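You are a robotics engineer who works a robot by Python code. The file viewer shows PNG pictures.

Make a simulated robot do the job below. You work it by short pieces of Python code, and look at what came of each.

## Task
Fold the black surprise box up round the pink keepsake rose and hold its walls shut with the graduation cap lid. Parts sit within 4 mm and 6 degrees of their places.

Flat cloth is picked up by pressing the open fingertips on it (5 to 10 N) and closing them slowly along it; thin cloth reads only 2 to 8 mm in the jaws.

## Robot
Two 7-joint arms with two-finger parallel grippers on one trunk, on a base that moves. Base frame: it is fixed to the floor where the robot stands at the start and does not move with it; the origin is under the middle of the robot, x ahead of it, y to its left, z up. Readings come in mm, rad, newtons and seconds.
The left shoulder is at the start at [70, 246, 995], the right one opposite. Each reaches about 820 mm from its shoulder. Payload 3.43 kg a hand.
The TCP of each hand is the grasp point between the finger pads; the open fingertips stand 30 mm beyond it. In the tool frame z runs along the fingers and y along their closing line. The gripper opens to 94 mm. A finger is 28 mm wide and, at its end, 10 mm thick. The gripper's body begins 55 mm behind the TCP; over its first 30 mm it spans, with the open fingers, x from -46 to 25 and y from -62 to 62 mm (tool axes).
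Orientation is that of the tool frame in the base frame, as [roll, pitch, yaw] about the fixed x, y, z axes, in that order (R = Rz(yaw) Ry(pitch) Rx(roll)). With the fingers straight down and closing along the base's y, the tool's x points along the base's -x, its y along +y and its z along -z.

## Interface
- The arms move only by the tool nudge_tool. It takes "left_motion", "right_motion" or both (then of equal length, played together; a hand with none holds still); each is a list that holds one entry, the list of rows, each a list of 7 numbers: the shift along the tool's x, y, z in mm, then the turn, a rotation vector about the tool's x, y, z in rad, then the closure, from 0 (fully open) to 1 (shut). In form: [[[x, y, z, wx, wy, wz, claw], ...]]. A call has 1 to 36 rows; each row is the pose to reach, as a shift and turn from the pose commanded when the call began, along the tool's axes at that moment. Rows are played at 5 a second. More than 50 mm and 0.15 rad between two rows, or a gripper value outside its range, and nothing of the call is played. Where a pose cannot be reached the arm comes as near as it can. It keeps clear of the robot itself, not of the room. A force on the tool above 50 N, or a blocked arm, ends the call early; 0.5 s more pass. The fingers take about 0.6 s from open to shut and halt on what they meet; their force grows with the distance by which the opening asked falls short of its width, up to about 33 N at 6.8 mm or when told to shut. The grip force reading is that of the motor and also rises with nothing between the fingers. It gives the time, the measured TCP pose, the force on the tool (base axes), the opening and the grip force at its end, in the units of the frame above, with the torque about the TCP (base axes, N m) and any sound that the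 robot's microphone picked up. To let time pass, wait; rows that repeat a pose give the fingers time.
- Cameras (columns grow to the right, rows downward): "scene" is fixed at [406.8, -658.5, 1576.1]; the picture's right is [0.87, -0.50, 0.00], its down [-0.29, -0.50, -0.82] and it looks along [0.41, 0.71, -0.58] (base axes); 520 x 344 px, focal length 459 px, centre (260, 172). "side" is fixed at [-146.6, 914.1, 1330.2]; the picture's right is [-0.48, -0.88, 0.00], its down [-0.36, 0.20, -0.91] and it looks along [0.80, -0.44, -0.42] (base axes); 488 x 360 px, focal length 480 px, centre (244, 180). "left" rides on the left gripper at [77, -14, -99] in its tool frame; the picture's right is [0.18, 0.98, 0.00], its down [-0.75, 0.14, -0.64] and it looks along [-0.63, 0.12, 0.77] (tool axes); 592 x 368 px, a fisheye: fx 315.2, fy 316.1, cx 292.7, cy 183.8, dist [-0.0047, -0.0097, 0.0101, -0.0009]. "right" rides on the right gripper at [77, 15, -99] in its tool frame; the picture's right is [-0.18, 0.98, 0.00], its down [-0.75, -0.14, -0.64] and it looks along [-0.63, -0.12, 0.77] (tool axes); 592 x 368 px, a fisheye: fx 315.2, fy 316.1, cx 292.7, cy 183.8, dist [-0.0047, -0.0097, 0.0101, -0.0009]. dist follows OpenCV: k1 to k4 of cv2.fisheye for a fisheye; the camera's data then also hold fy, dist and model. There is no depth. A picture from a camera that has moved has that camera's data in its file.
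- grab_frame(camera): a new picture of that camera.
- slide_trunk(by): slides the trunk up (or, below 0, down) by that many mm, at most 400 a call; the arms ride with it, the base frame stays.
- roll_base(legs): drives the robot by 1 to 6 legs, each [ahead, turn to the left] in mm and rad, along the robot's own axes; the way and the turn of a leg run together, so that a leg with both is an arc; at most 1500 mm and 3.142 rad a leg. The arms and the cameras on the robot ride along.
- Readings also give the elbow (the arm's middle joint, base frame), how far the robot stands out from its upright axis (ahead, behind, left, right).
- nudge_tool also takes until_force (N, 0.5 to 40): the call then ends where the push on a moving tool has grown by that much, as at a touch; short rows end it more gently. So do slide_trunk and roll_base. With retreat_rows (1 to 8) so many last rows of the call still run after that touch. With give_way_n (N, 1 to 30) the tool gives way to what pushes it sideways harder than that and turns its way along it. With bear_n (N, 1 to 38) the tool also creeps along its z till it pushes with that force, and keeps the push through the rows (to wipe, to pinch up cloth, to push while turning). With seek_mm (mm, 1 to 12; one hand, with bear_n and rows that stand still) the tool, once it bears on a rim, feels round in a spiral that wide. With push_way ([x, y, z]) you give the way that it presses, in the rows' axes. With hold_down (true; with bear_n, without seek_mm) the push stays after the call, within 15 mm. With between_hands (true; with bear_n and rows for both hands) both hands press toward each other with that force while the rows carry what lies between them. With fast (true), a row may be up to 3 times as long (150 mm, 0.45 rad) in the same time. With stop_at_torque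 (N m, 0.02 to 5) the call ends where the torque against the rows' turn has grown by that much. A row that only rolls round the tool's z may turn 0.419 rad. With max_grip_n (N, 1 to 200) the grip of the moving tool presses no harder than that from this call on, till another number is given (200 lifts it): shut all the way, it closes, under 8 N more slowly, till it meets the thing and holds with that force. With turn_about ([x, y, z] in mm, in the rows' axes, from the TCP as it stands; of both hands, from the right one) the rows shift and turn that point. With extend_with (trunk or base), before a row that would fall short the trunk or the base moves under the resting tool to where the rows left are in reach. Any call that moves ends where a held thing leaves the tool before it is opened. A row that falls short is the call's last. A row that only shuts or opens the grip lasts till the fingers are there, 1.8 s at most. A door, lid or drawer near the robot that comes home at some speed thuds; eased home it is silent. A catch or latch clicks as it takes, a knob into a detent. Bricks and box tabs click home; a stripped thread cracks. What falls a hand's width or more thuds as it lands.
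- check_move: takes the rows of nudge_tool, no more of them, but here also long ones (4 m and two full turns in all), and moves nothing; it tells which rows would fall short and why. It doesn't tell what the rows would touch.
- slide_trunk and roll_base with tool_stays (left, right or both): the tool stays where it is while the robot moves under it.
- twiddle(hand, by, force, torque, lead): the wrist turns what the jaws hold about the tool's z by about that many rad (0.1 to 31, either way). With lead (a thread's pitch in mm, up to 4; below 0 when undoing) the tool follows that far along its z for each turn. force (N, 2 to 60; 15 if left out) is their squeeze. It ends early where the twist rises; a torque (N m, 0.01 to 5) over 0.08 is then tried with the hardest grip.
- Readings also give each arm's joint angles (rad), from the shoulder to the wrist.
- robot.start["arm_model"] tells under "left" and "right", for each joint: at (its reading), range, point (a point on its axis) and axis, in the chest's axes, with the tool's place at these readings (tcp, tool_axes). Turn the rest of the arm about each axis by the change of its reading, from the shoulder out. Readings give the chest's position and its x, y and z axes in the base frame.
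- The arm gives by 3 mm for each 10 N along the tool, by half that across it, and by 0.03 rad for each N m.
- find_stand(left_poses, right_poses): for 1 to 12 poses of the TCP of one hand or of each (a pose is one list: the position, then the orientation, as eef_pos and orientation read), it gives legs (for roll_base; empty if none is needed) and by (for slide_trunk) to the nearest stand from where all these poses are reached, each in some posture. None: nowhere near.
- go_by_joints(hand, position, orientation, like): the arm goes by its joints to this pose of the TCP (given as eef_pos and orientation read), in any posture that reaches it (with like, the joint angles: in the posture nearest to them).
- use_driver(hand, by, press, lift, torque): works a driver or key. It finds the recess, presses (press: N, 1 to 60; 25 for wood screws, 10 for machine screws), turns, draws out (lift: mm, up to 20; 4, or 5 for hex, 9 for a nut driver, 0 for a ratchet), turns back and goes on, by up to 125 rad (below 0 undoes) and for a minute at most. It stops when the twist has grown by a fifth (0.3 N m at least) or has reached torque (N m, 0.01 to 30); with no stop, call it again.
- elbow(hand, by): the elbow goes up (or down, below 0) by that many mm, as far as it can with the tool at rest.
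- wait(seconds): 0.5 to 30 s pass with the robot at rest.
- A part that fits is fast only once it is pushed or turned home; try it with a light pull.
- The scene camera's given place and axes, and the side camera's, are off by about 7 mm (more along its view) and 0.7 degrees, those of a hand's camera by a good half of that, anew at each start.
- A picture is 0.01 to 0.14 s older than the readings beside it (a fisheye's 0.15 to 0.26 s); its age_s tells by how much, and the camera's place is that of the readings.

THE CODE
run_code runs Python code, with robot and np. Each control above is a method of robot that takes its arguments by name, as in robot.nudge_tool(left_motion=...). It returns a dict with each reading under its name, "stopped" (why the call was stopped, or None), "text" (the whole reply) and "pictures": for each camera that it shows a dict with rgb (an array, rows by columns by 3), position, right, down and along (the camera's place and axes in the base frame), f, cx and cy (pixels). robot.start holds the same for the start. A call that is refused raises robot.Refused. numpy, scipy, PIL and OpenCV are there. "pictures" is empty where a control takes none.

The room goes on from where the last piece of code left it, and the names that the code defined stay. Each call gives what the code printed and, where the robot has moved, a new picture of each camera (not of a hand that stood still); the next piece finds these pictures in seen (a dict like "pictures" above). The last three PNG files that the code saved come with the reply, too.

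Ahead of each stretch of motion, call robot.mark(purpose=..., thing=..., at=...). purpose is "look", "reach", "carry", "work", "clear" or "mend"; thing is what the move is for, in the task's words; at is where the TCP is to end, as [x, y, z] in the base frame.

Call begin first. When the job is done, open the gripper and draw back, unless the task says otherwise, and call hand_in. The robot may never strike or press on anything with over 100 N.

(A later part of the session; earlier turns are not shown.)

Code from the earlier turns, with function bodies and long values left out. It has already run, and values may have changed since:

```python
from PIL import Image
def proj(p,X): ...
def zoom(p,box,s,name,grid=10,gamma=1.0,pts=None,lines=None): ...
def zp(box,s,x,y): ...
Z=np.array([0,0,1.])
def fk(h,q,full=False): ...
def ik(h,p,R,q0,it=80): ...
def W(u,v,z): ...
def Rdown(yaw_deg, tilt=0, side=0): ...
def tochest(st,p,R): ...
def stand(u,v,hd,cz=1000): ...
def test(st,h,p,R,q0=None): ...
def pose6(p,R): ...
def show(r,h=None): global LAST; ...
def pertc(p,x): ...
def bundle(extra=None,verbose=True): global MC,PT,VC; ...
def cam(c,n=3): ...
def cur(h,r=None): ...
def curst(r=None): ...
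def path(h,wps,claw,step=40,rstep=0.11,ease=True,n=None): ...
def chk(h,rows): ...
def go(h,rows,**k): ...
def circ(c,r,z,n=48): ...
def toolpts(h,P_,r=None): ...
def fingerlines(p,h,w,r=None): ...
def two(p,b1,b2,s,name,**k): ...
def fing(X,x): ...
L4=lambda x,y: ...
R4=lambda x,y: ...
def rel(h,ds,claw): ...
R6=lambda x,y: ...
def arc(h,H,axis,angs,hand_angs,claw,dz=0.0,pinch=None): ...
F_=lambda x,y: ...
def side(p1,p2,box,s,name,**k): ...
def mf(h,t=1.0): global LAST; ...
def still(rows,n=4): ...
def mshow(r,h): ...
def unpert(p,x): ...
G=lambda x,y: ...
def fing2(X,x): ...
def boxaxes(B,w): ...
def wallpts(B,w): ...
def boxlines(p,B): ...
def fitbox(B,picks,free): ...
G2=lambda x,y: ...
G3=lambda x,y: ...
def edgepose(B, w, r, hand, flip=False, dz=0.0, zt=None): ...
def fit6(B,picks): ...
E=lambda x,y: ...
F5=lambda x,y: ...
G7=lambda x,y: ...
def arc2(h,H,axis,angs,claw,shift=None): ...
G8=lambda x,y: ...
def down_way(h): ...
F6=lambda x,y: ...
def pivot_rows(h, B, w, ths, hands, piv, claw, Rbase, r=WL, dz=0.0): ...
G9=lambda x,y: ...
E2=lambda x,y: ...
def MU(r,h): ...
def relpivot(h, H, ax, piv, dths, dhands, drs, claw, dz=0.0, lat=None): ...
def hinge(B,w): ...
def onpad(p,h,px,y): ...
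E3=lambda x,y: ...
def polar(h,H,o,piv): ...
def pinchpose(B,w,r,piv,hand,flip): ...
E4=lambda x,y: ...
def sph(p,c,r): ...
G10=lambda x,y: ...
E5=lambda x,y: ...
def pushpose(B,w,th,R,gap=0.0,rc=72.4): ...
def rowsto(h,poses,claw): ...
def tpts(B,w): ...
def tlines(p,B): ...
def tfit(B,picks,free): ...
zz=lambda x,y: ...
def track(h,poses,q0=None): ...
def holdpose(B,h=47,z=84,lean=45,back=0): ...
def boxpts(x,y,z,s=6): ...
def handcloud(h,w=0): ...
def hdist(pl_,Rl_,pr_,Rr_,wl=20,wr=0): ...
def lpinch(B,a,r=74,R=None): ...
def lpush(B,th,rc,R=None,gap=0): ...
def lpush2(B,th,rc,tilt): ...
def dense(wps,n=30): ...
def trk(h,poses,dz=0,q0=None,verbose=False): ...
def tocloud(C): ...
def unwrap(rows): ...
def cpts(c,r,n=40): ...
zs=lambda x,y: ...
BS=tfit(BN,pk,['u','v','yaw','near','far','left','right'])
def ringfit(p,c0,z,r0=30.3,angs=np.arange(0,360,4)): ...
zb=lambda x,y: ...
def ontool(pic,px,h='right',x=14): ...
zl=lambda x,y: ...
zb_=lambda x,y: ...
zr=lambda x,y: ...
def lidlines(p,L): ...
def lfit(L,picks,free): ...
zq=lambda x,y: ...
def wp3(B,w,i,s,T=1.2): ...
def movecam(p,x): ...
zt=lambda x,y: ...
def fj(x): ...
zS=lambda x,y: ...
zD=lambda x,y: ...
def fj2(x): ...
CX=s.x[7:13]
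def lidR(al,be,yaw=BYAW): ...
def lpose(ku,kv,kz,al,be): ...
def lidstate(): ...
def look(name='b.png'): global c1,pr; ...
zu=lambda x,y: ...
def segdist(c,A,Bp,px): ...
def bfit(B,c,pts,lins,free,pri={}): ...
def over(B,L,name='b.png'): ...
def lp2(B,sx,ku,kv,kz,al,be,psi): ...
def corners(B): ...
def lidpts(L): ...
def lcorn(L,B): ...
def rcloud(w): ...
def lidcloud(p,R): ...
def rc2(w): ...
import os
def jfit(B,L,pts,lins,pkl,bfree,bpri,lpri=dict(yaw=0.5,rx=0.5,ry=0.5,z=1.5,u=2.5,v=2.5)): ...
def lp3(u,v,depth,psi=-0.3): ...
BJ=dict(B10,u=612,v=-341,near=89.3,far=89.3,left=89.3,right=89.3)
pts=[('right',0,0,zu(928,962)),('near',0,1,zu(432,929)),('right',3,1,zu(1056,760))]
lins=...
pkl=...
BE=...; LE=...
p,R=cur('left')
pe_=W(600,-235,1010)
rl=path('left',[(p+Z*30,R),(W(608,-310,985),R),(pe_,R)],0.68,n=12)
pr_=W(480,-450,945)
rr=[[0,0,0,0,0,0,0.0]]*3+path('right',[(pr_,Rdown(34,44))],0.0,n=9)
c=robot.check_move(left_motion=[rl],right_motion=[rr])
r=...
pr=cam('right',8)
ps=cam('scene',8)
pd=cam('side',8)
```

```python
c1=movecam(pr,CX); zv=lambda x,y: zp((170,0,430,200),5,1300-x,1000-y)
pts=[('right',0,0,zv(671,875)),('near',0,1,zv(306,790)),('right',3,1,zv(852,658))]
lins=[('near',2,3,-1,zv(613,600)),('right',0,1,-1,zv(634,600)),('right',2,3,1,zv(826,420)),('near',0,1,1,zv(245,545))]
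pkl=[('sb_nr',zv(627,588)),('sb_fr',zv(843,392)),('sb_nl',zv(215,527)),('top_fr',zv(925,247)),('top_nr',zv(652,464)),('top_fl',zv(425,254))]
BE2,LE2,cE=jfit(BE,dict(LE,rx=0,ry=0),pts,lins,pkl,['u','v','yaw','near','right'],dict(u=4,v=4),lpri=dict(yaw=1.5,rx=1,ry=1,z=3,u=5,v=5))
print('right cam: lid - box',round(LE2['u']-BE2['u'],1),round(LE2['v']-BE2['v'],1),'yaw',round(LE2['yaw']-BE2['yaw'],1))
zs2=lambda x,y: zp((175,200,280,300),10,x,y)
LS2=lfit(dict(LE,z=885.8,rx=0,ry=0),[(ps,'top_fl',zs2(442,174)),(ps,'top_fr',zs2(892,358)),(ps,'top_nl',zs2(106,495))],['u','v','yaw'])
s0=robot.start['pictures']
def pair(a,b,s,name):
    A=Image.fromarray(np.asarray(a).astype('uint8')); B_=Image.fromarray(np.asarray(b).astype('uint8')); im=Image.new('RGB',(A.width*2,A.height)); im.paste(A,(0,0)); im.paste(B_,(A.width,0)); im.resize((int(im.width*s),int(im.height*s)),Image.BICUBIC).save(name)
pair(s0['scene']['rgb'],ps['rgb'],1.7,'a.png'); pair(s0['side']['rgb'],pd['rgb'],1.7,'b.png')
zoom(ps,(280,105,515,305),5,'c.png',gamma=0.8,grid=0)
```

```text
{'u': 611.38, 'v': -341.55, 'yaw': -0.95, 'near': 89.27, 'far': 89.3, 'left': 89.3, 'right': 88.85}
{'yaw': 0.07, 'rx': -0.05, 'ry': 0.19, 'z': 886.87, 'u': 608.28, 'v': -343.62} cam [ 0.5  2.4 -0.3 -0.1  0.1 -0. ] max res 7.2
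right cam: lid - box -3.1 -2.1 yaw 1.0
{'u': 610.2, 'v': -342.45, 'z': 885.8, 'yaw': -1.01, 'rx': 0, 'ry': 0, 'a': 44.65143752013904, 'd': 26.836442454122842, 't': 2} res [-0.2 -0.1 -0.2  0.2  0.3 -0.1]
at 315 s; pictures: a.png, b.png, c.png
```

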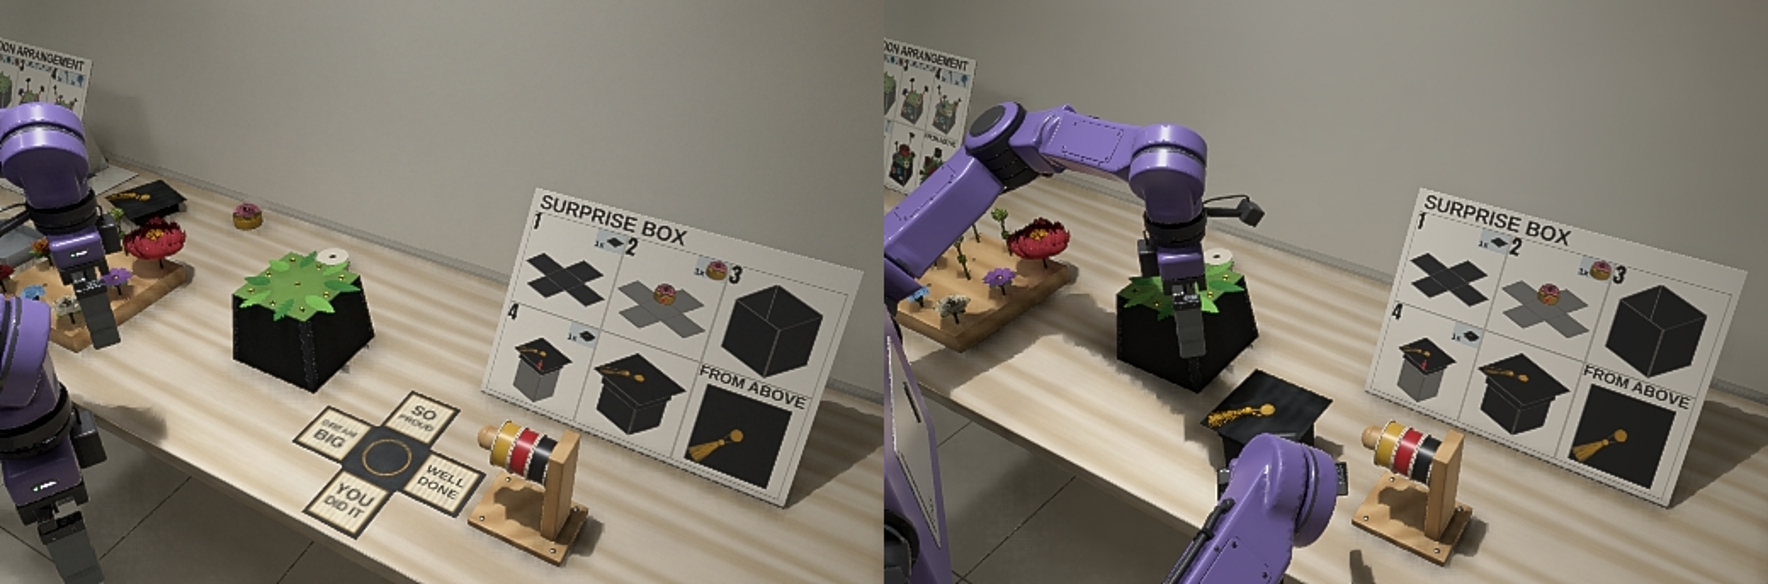

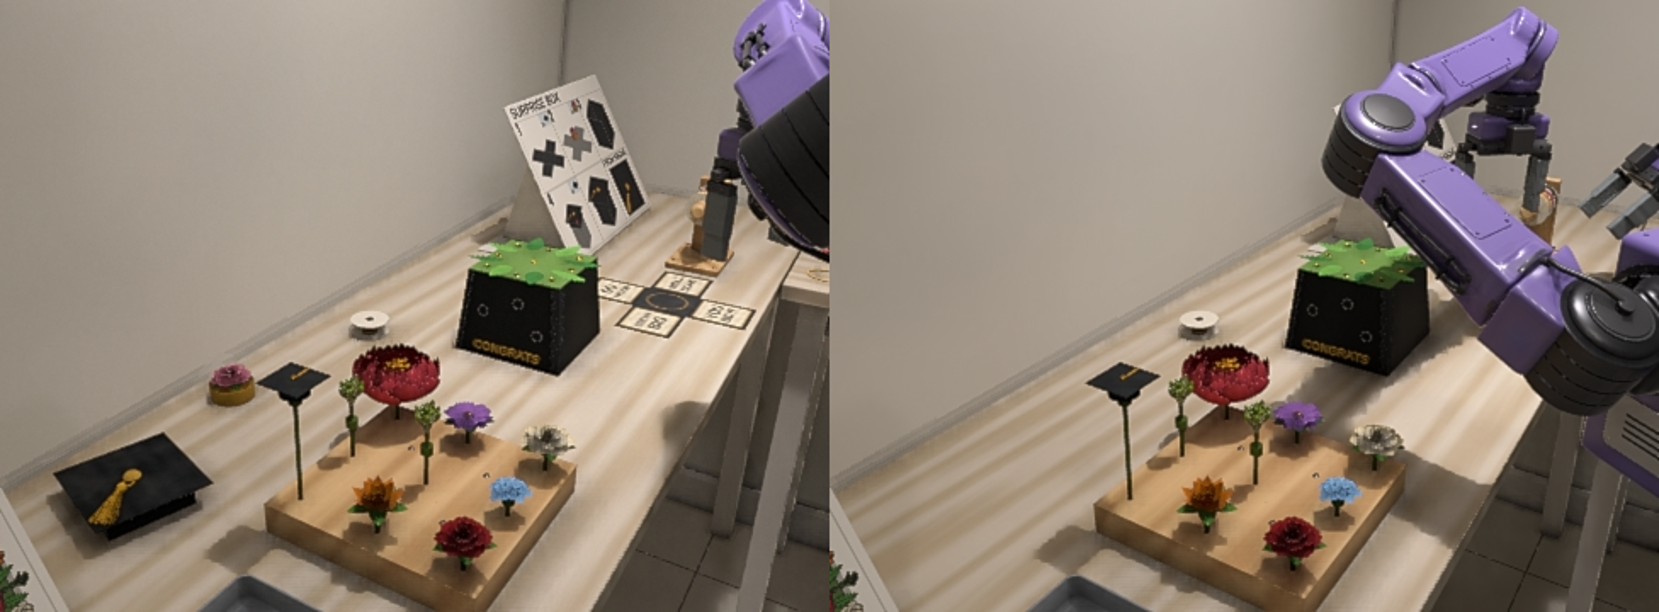

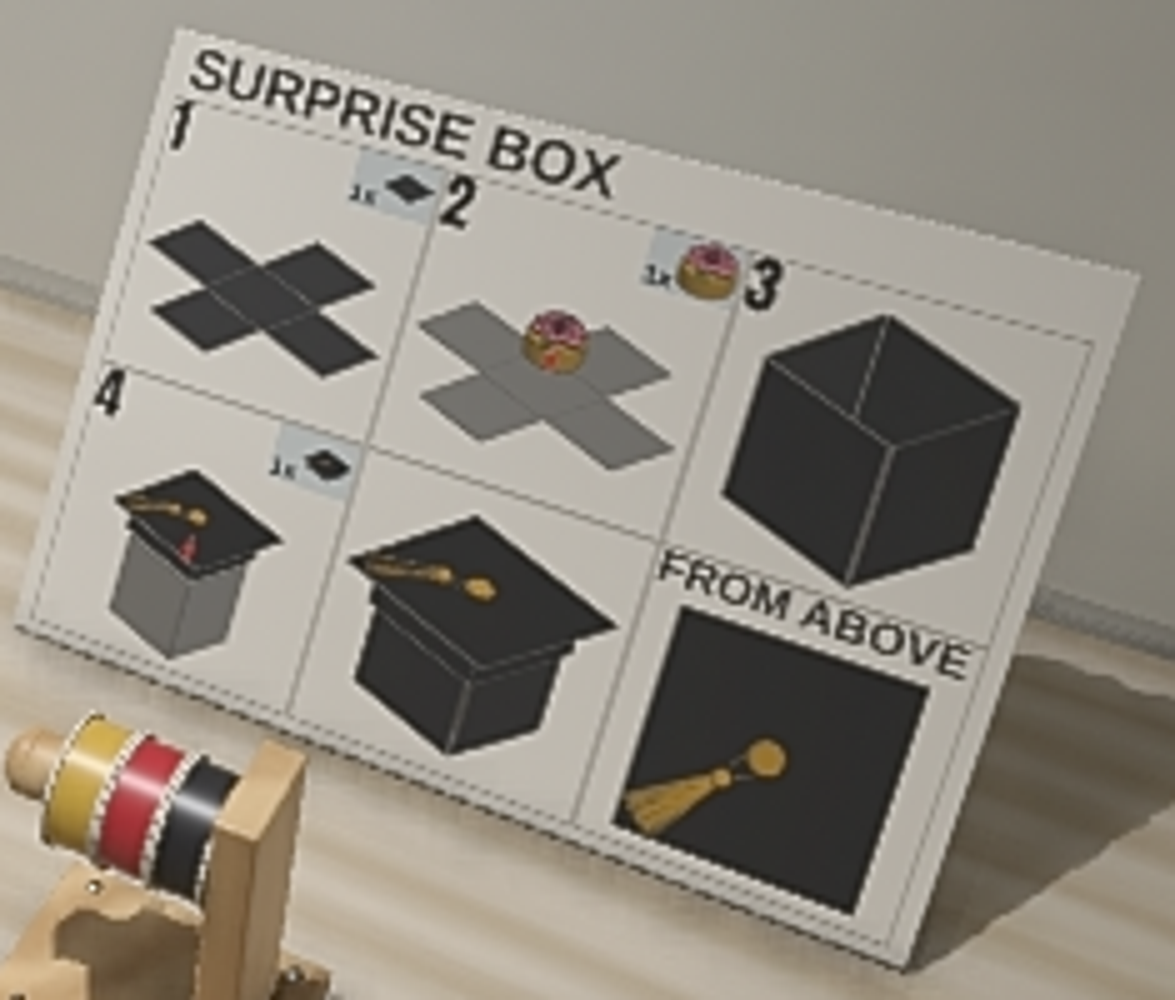

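```python
pr=cam('right',16); c1=movecam(pr,CX)
bxx=(235,15,400,160)
zoom(pr,bxx,8,'t.png',gamma=0.38,grid=0); Image.open('t.png').rotate(180).save('a.png')
zoom(pr,bxx,8,'t.png',gamma=0.38,grid=0,lines=lidlines(cE,LE2)+[proj(cE,np.linspace(wp3(BE2,w,i,1),wp3(BE2,w,(i+1)%4,1),6)) for w in ('near','right') for i in range(4)]); Image.open('t.png').rotate(180).save('b.png'); os.remove('t.png')
pl=cam('left',8); zoom(pl,(290,0,520,120),6,'c.png',gamma=0.5,grid=10)
```

```text
at 315 s; pictures: a.png, b.png, c.png
```

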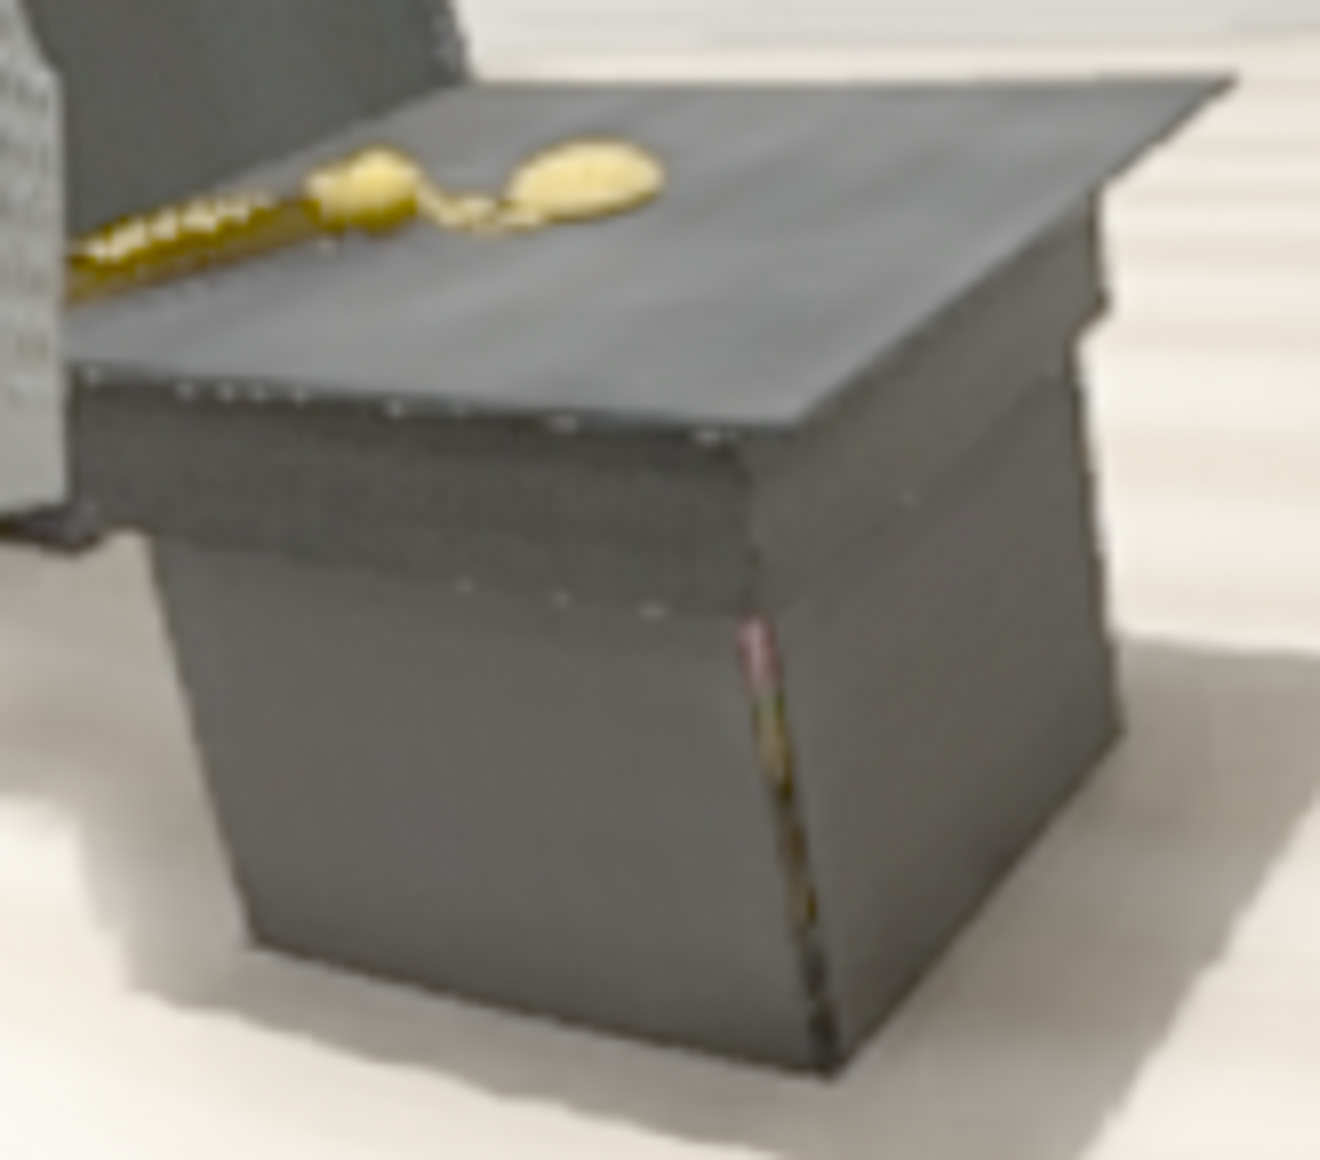

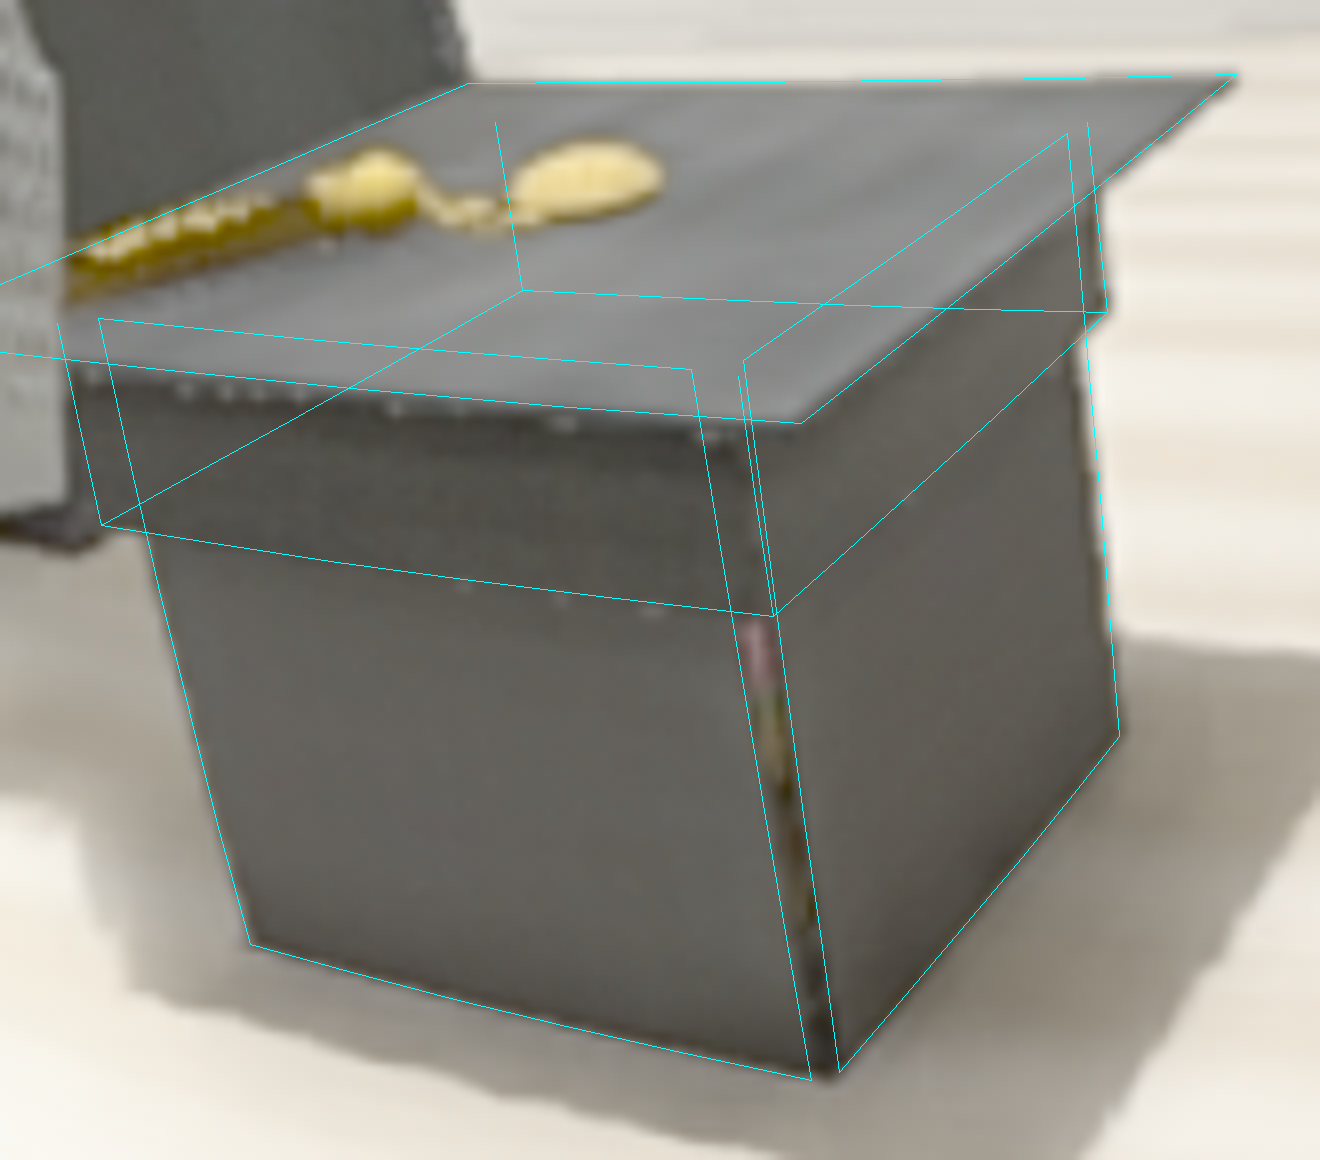

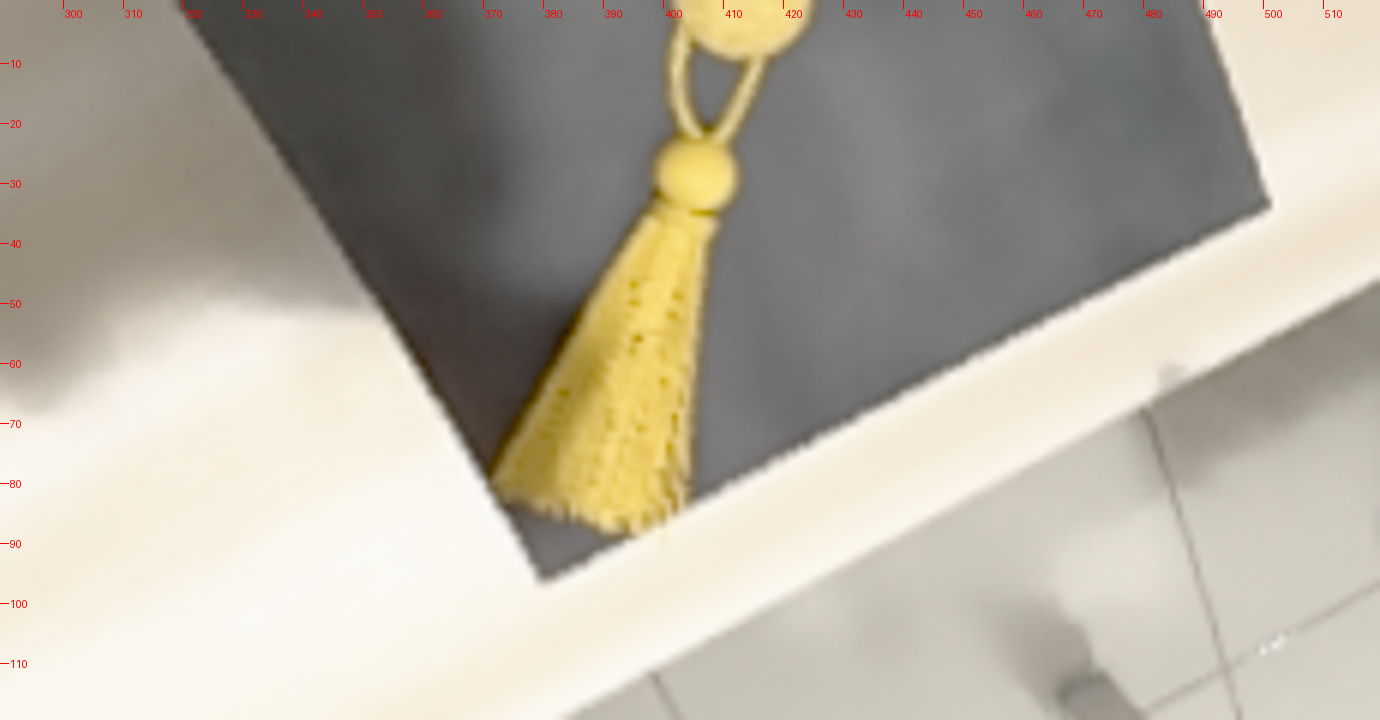

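Request:
hand_in()

```text
Handed in.
```

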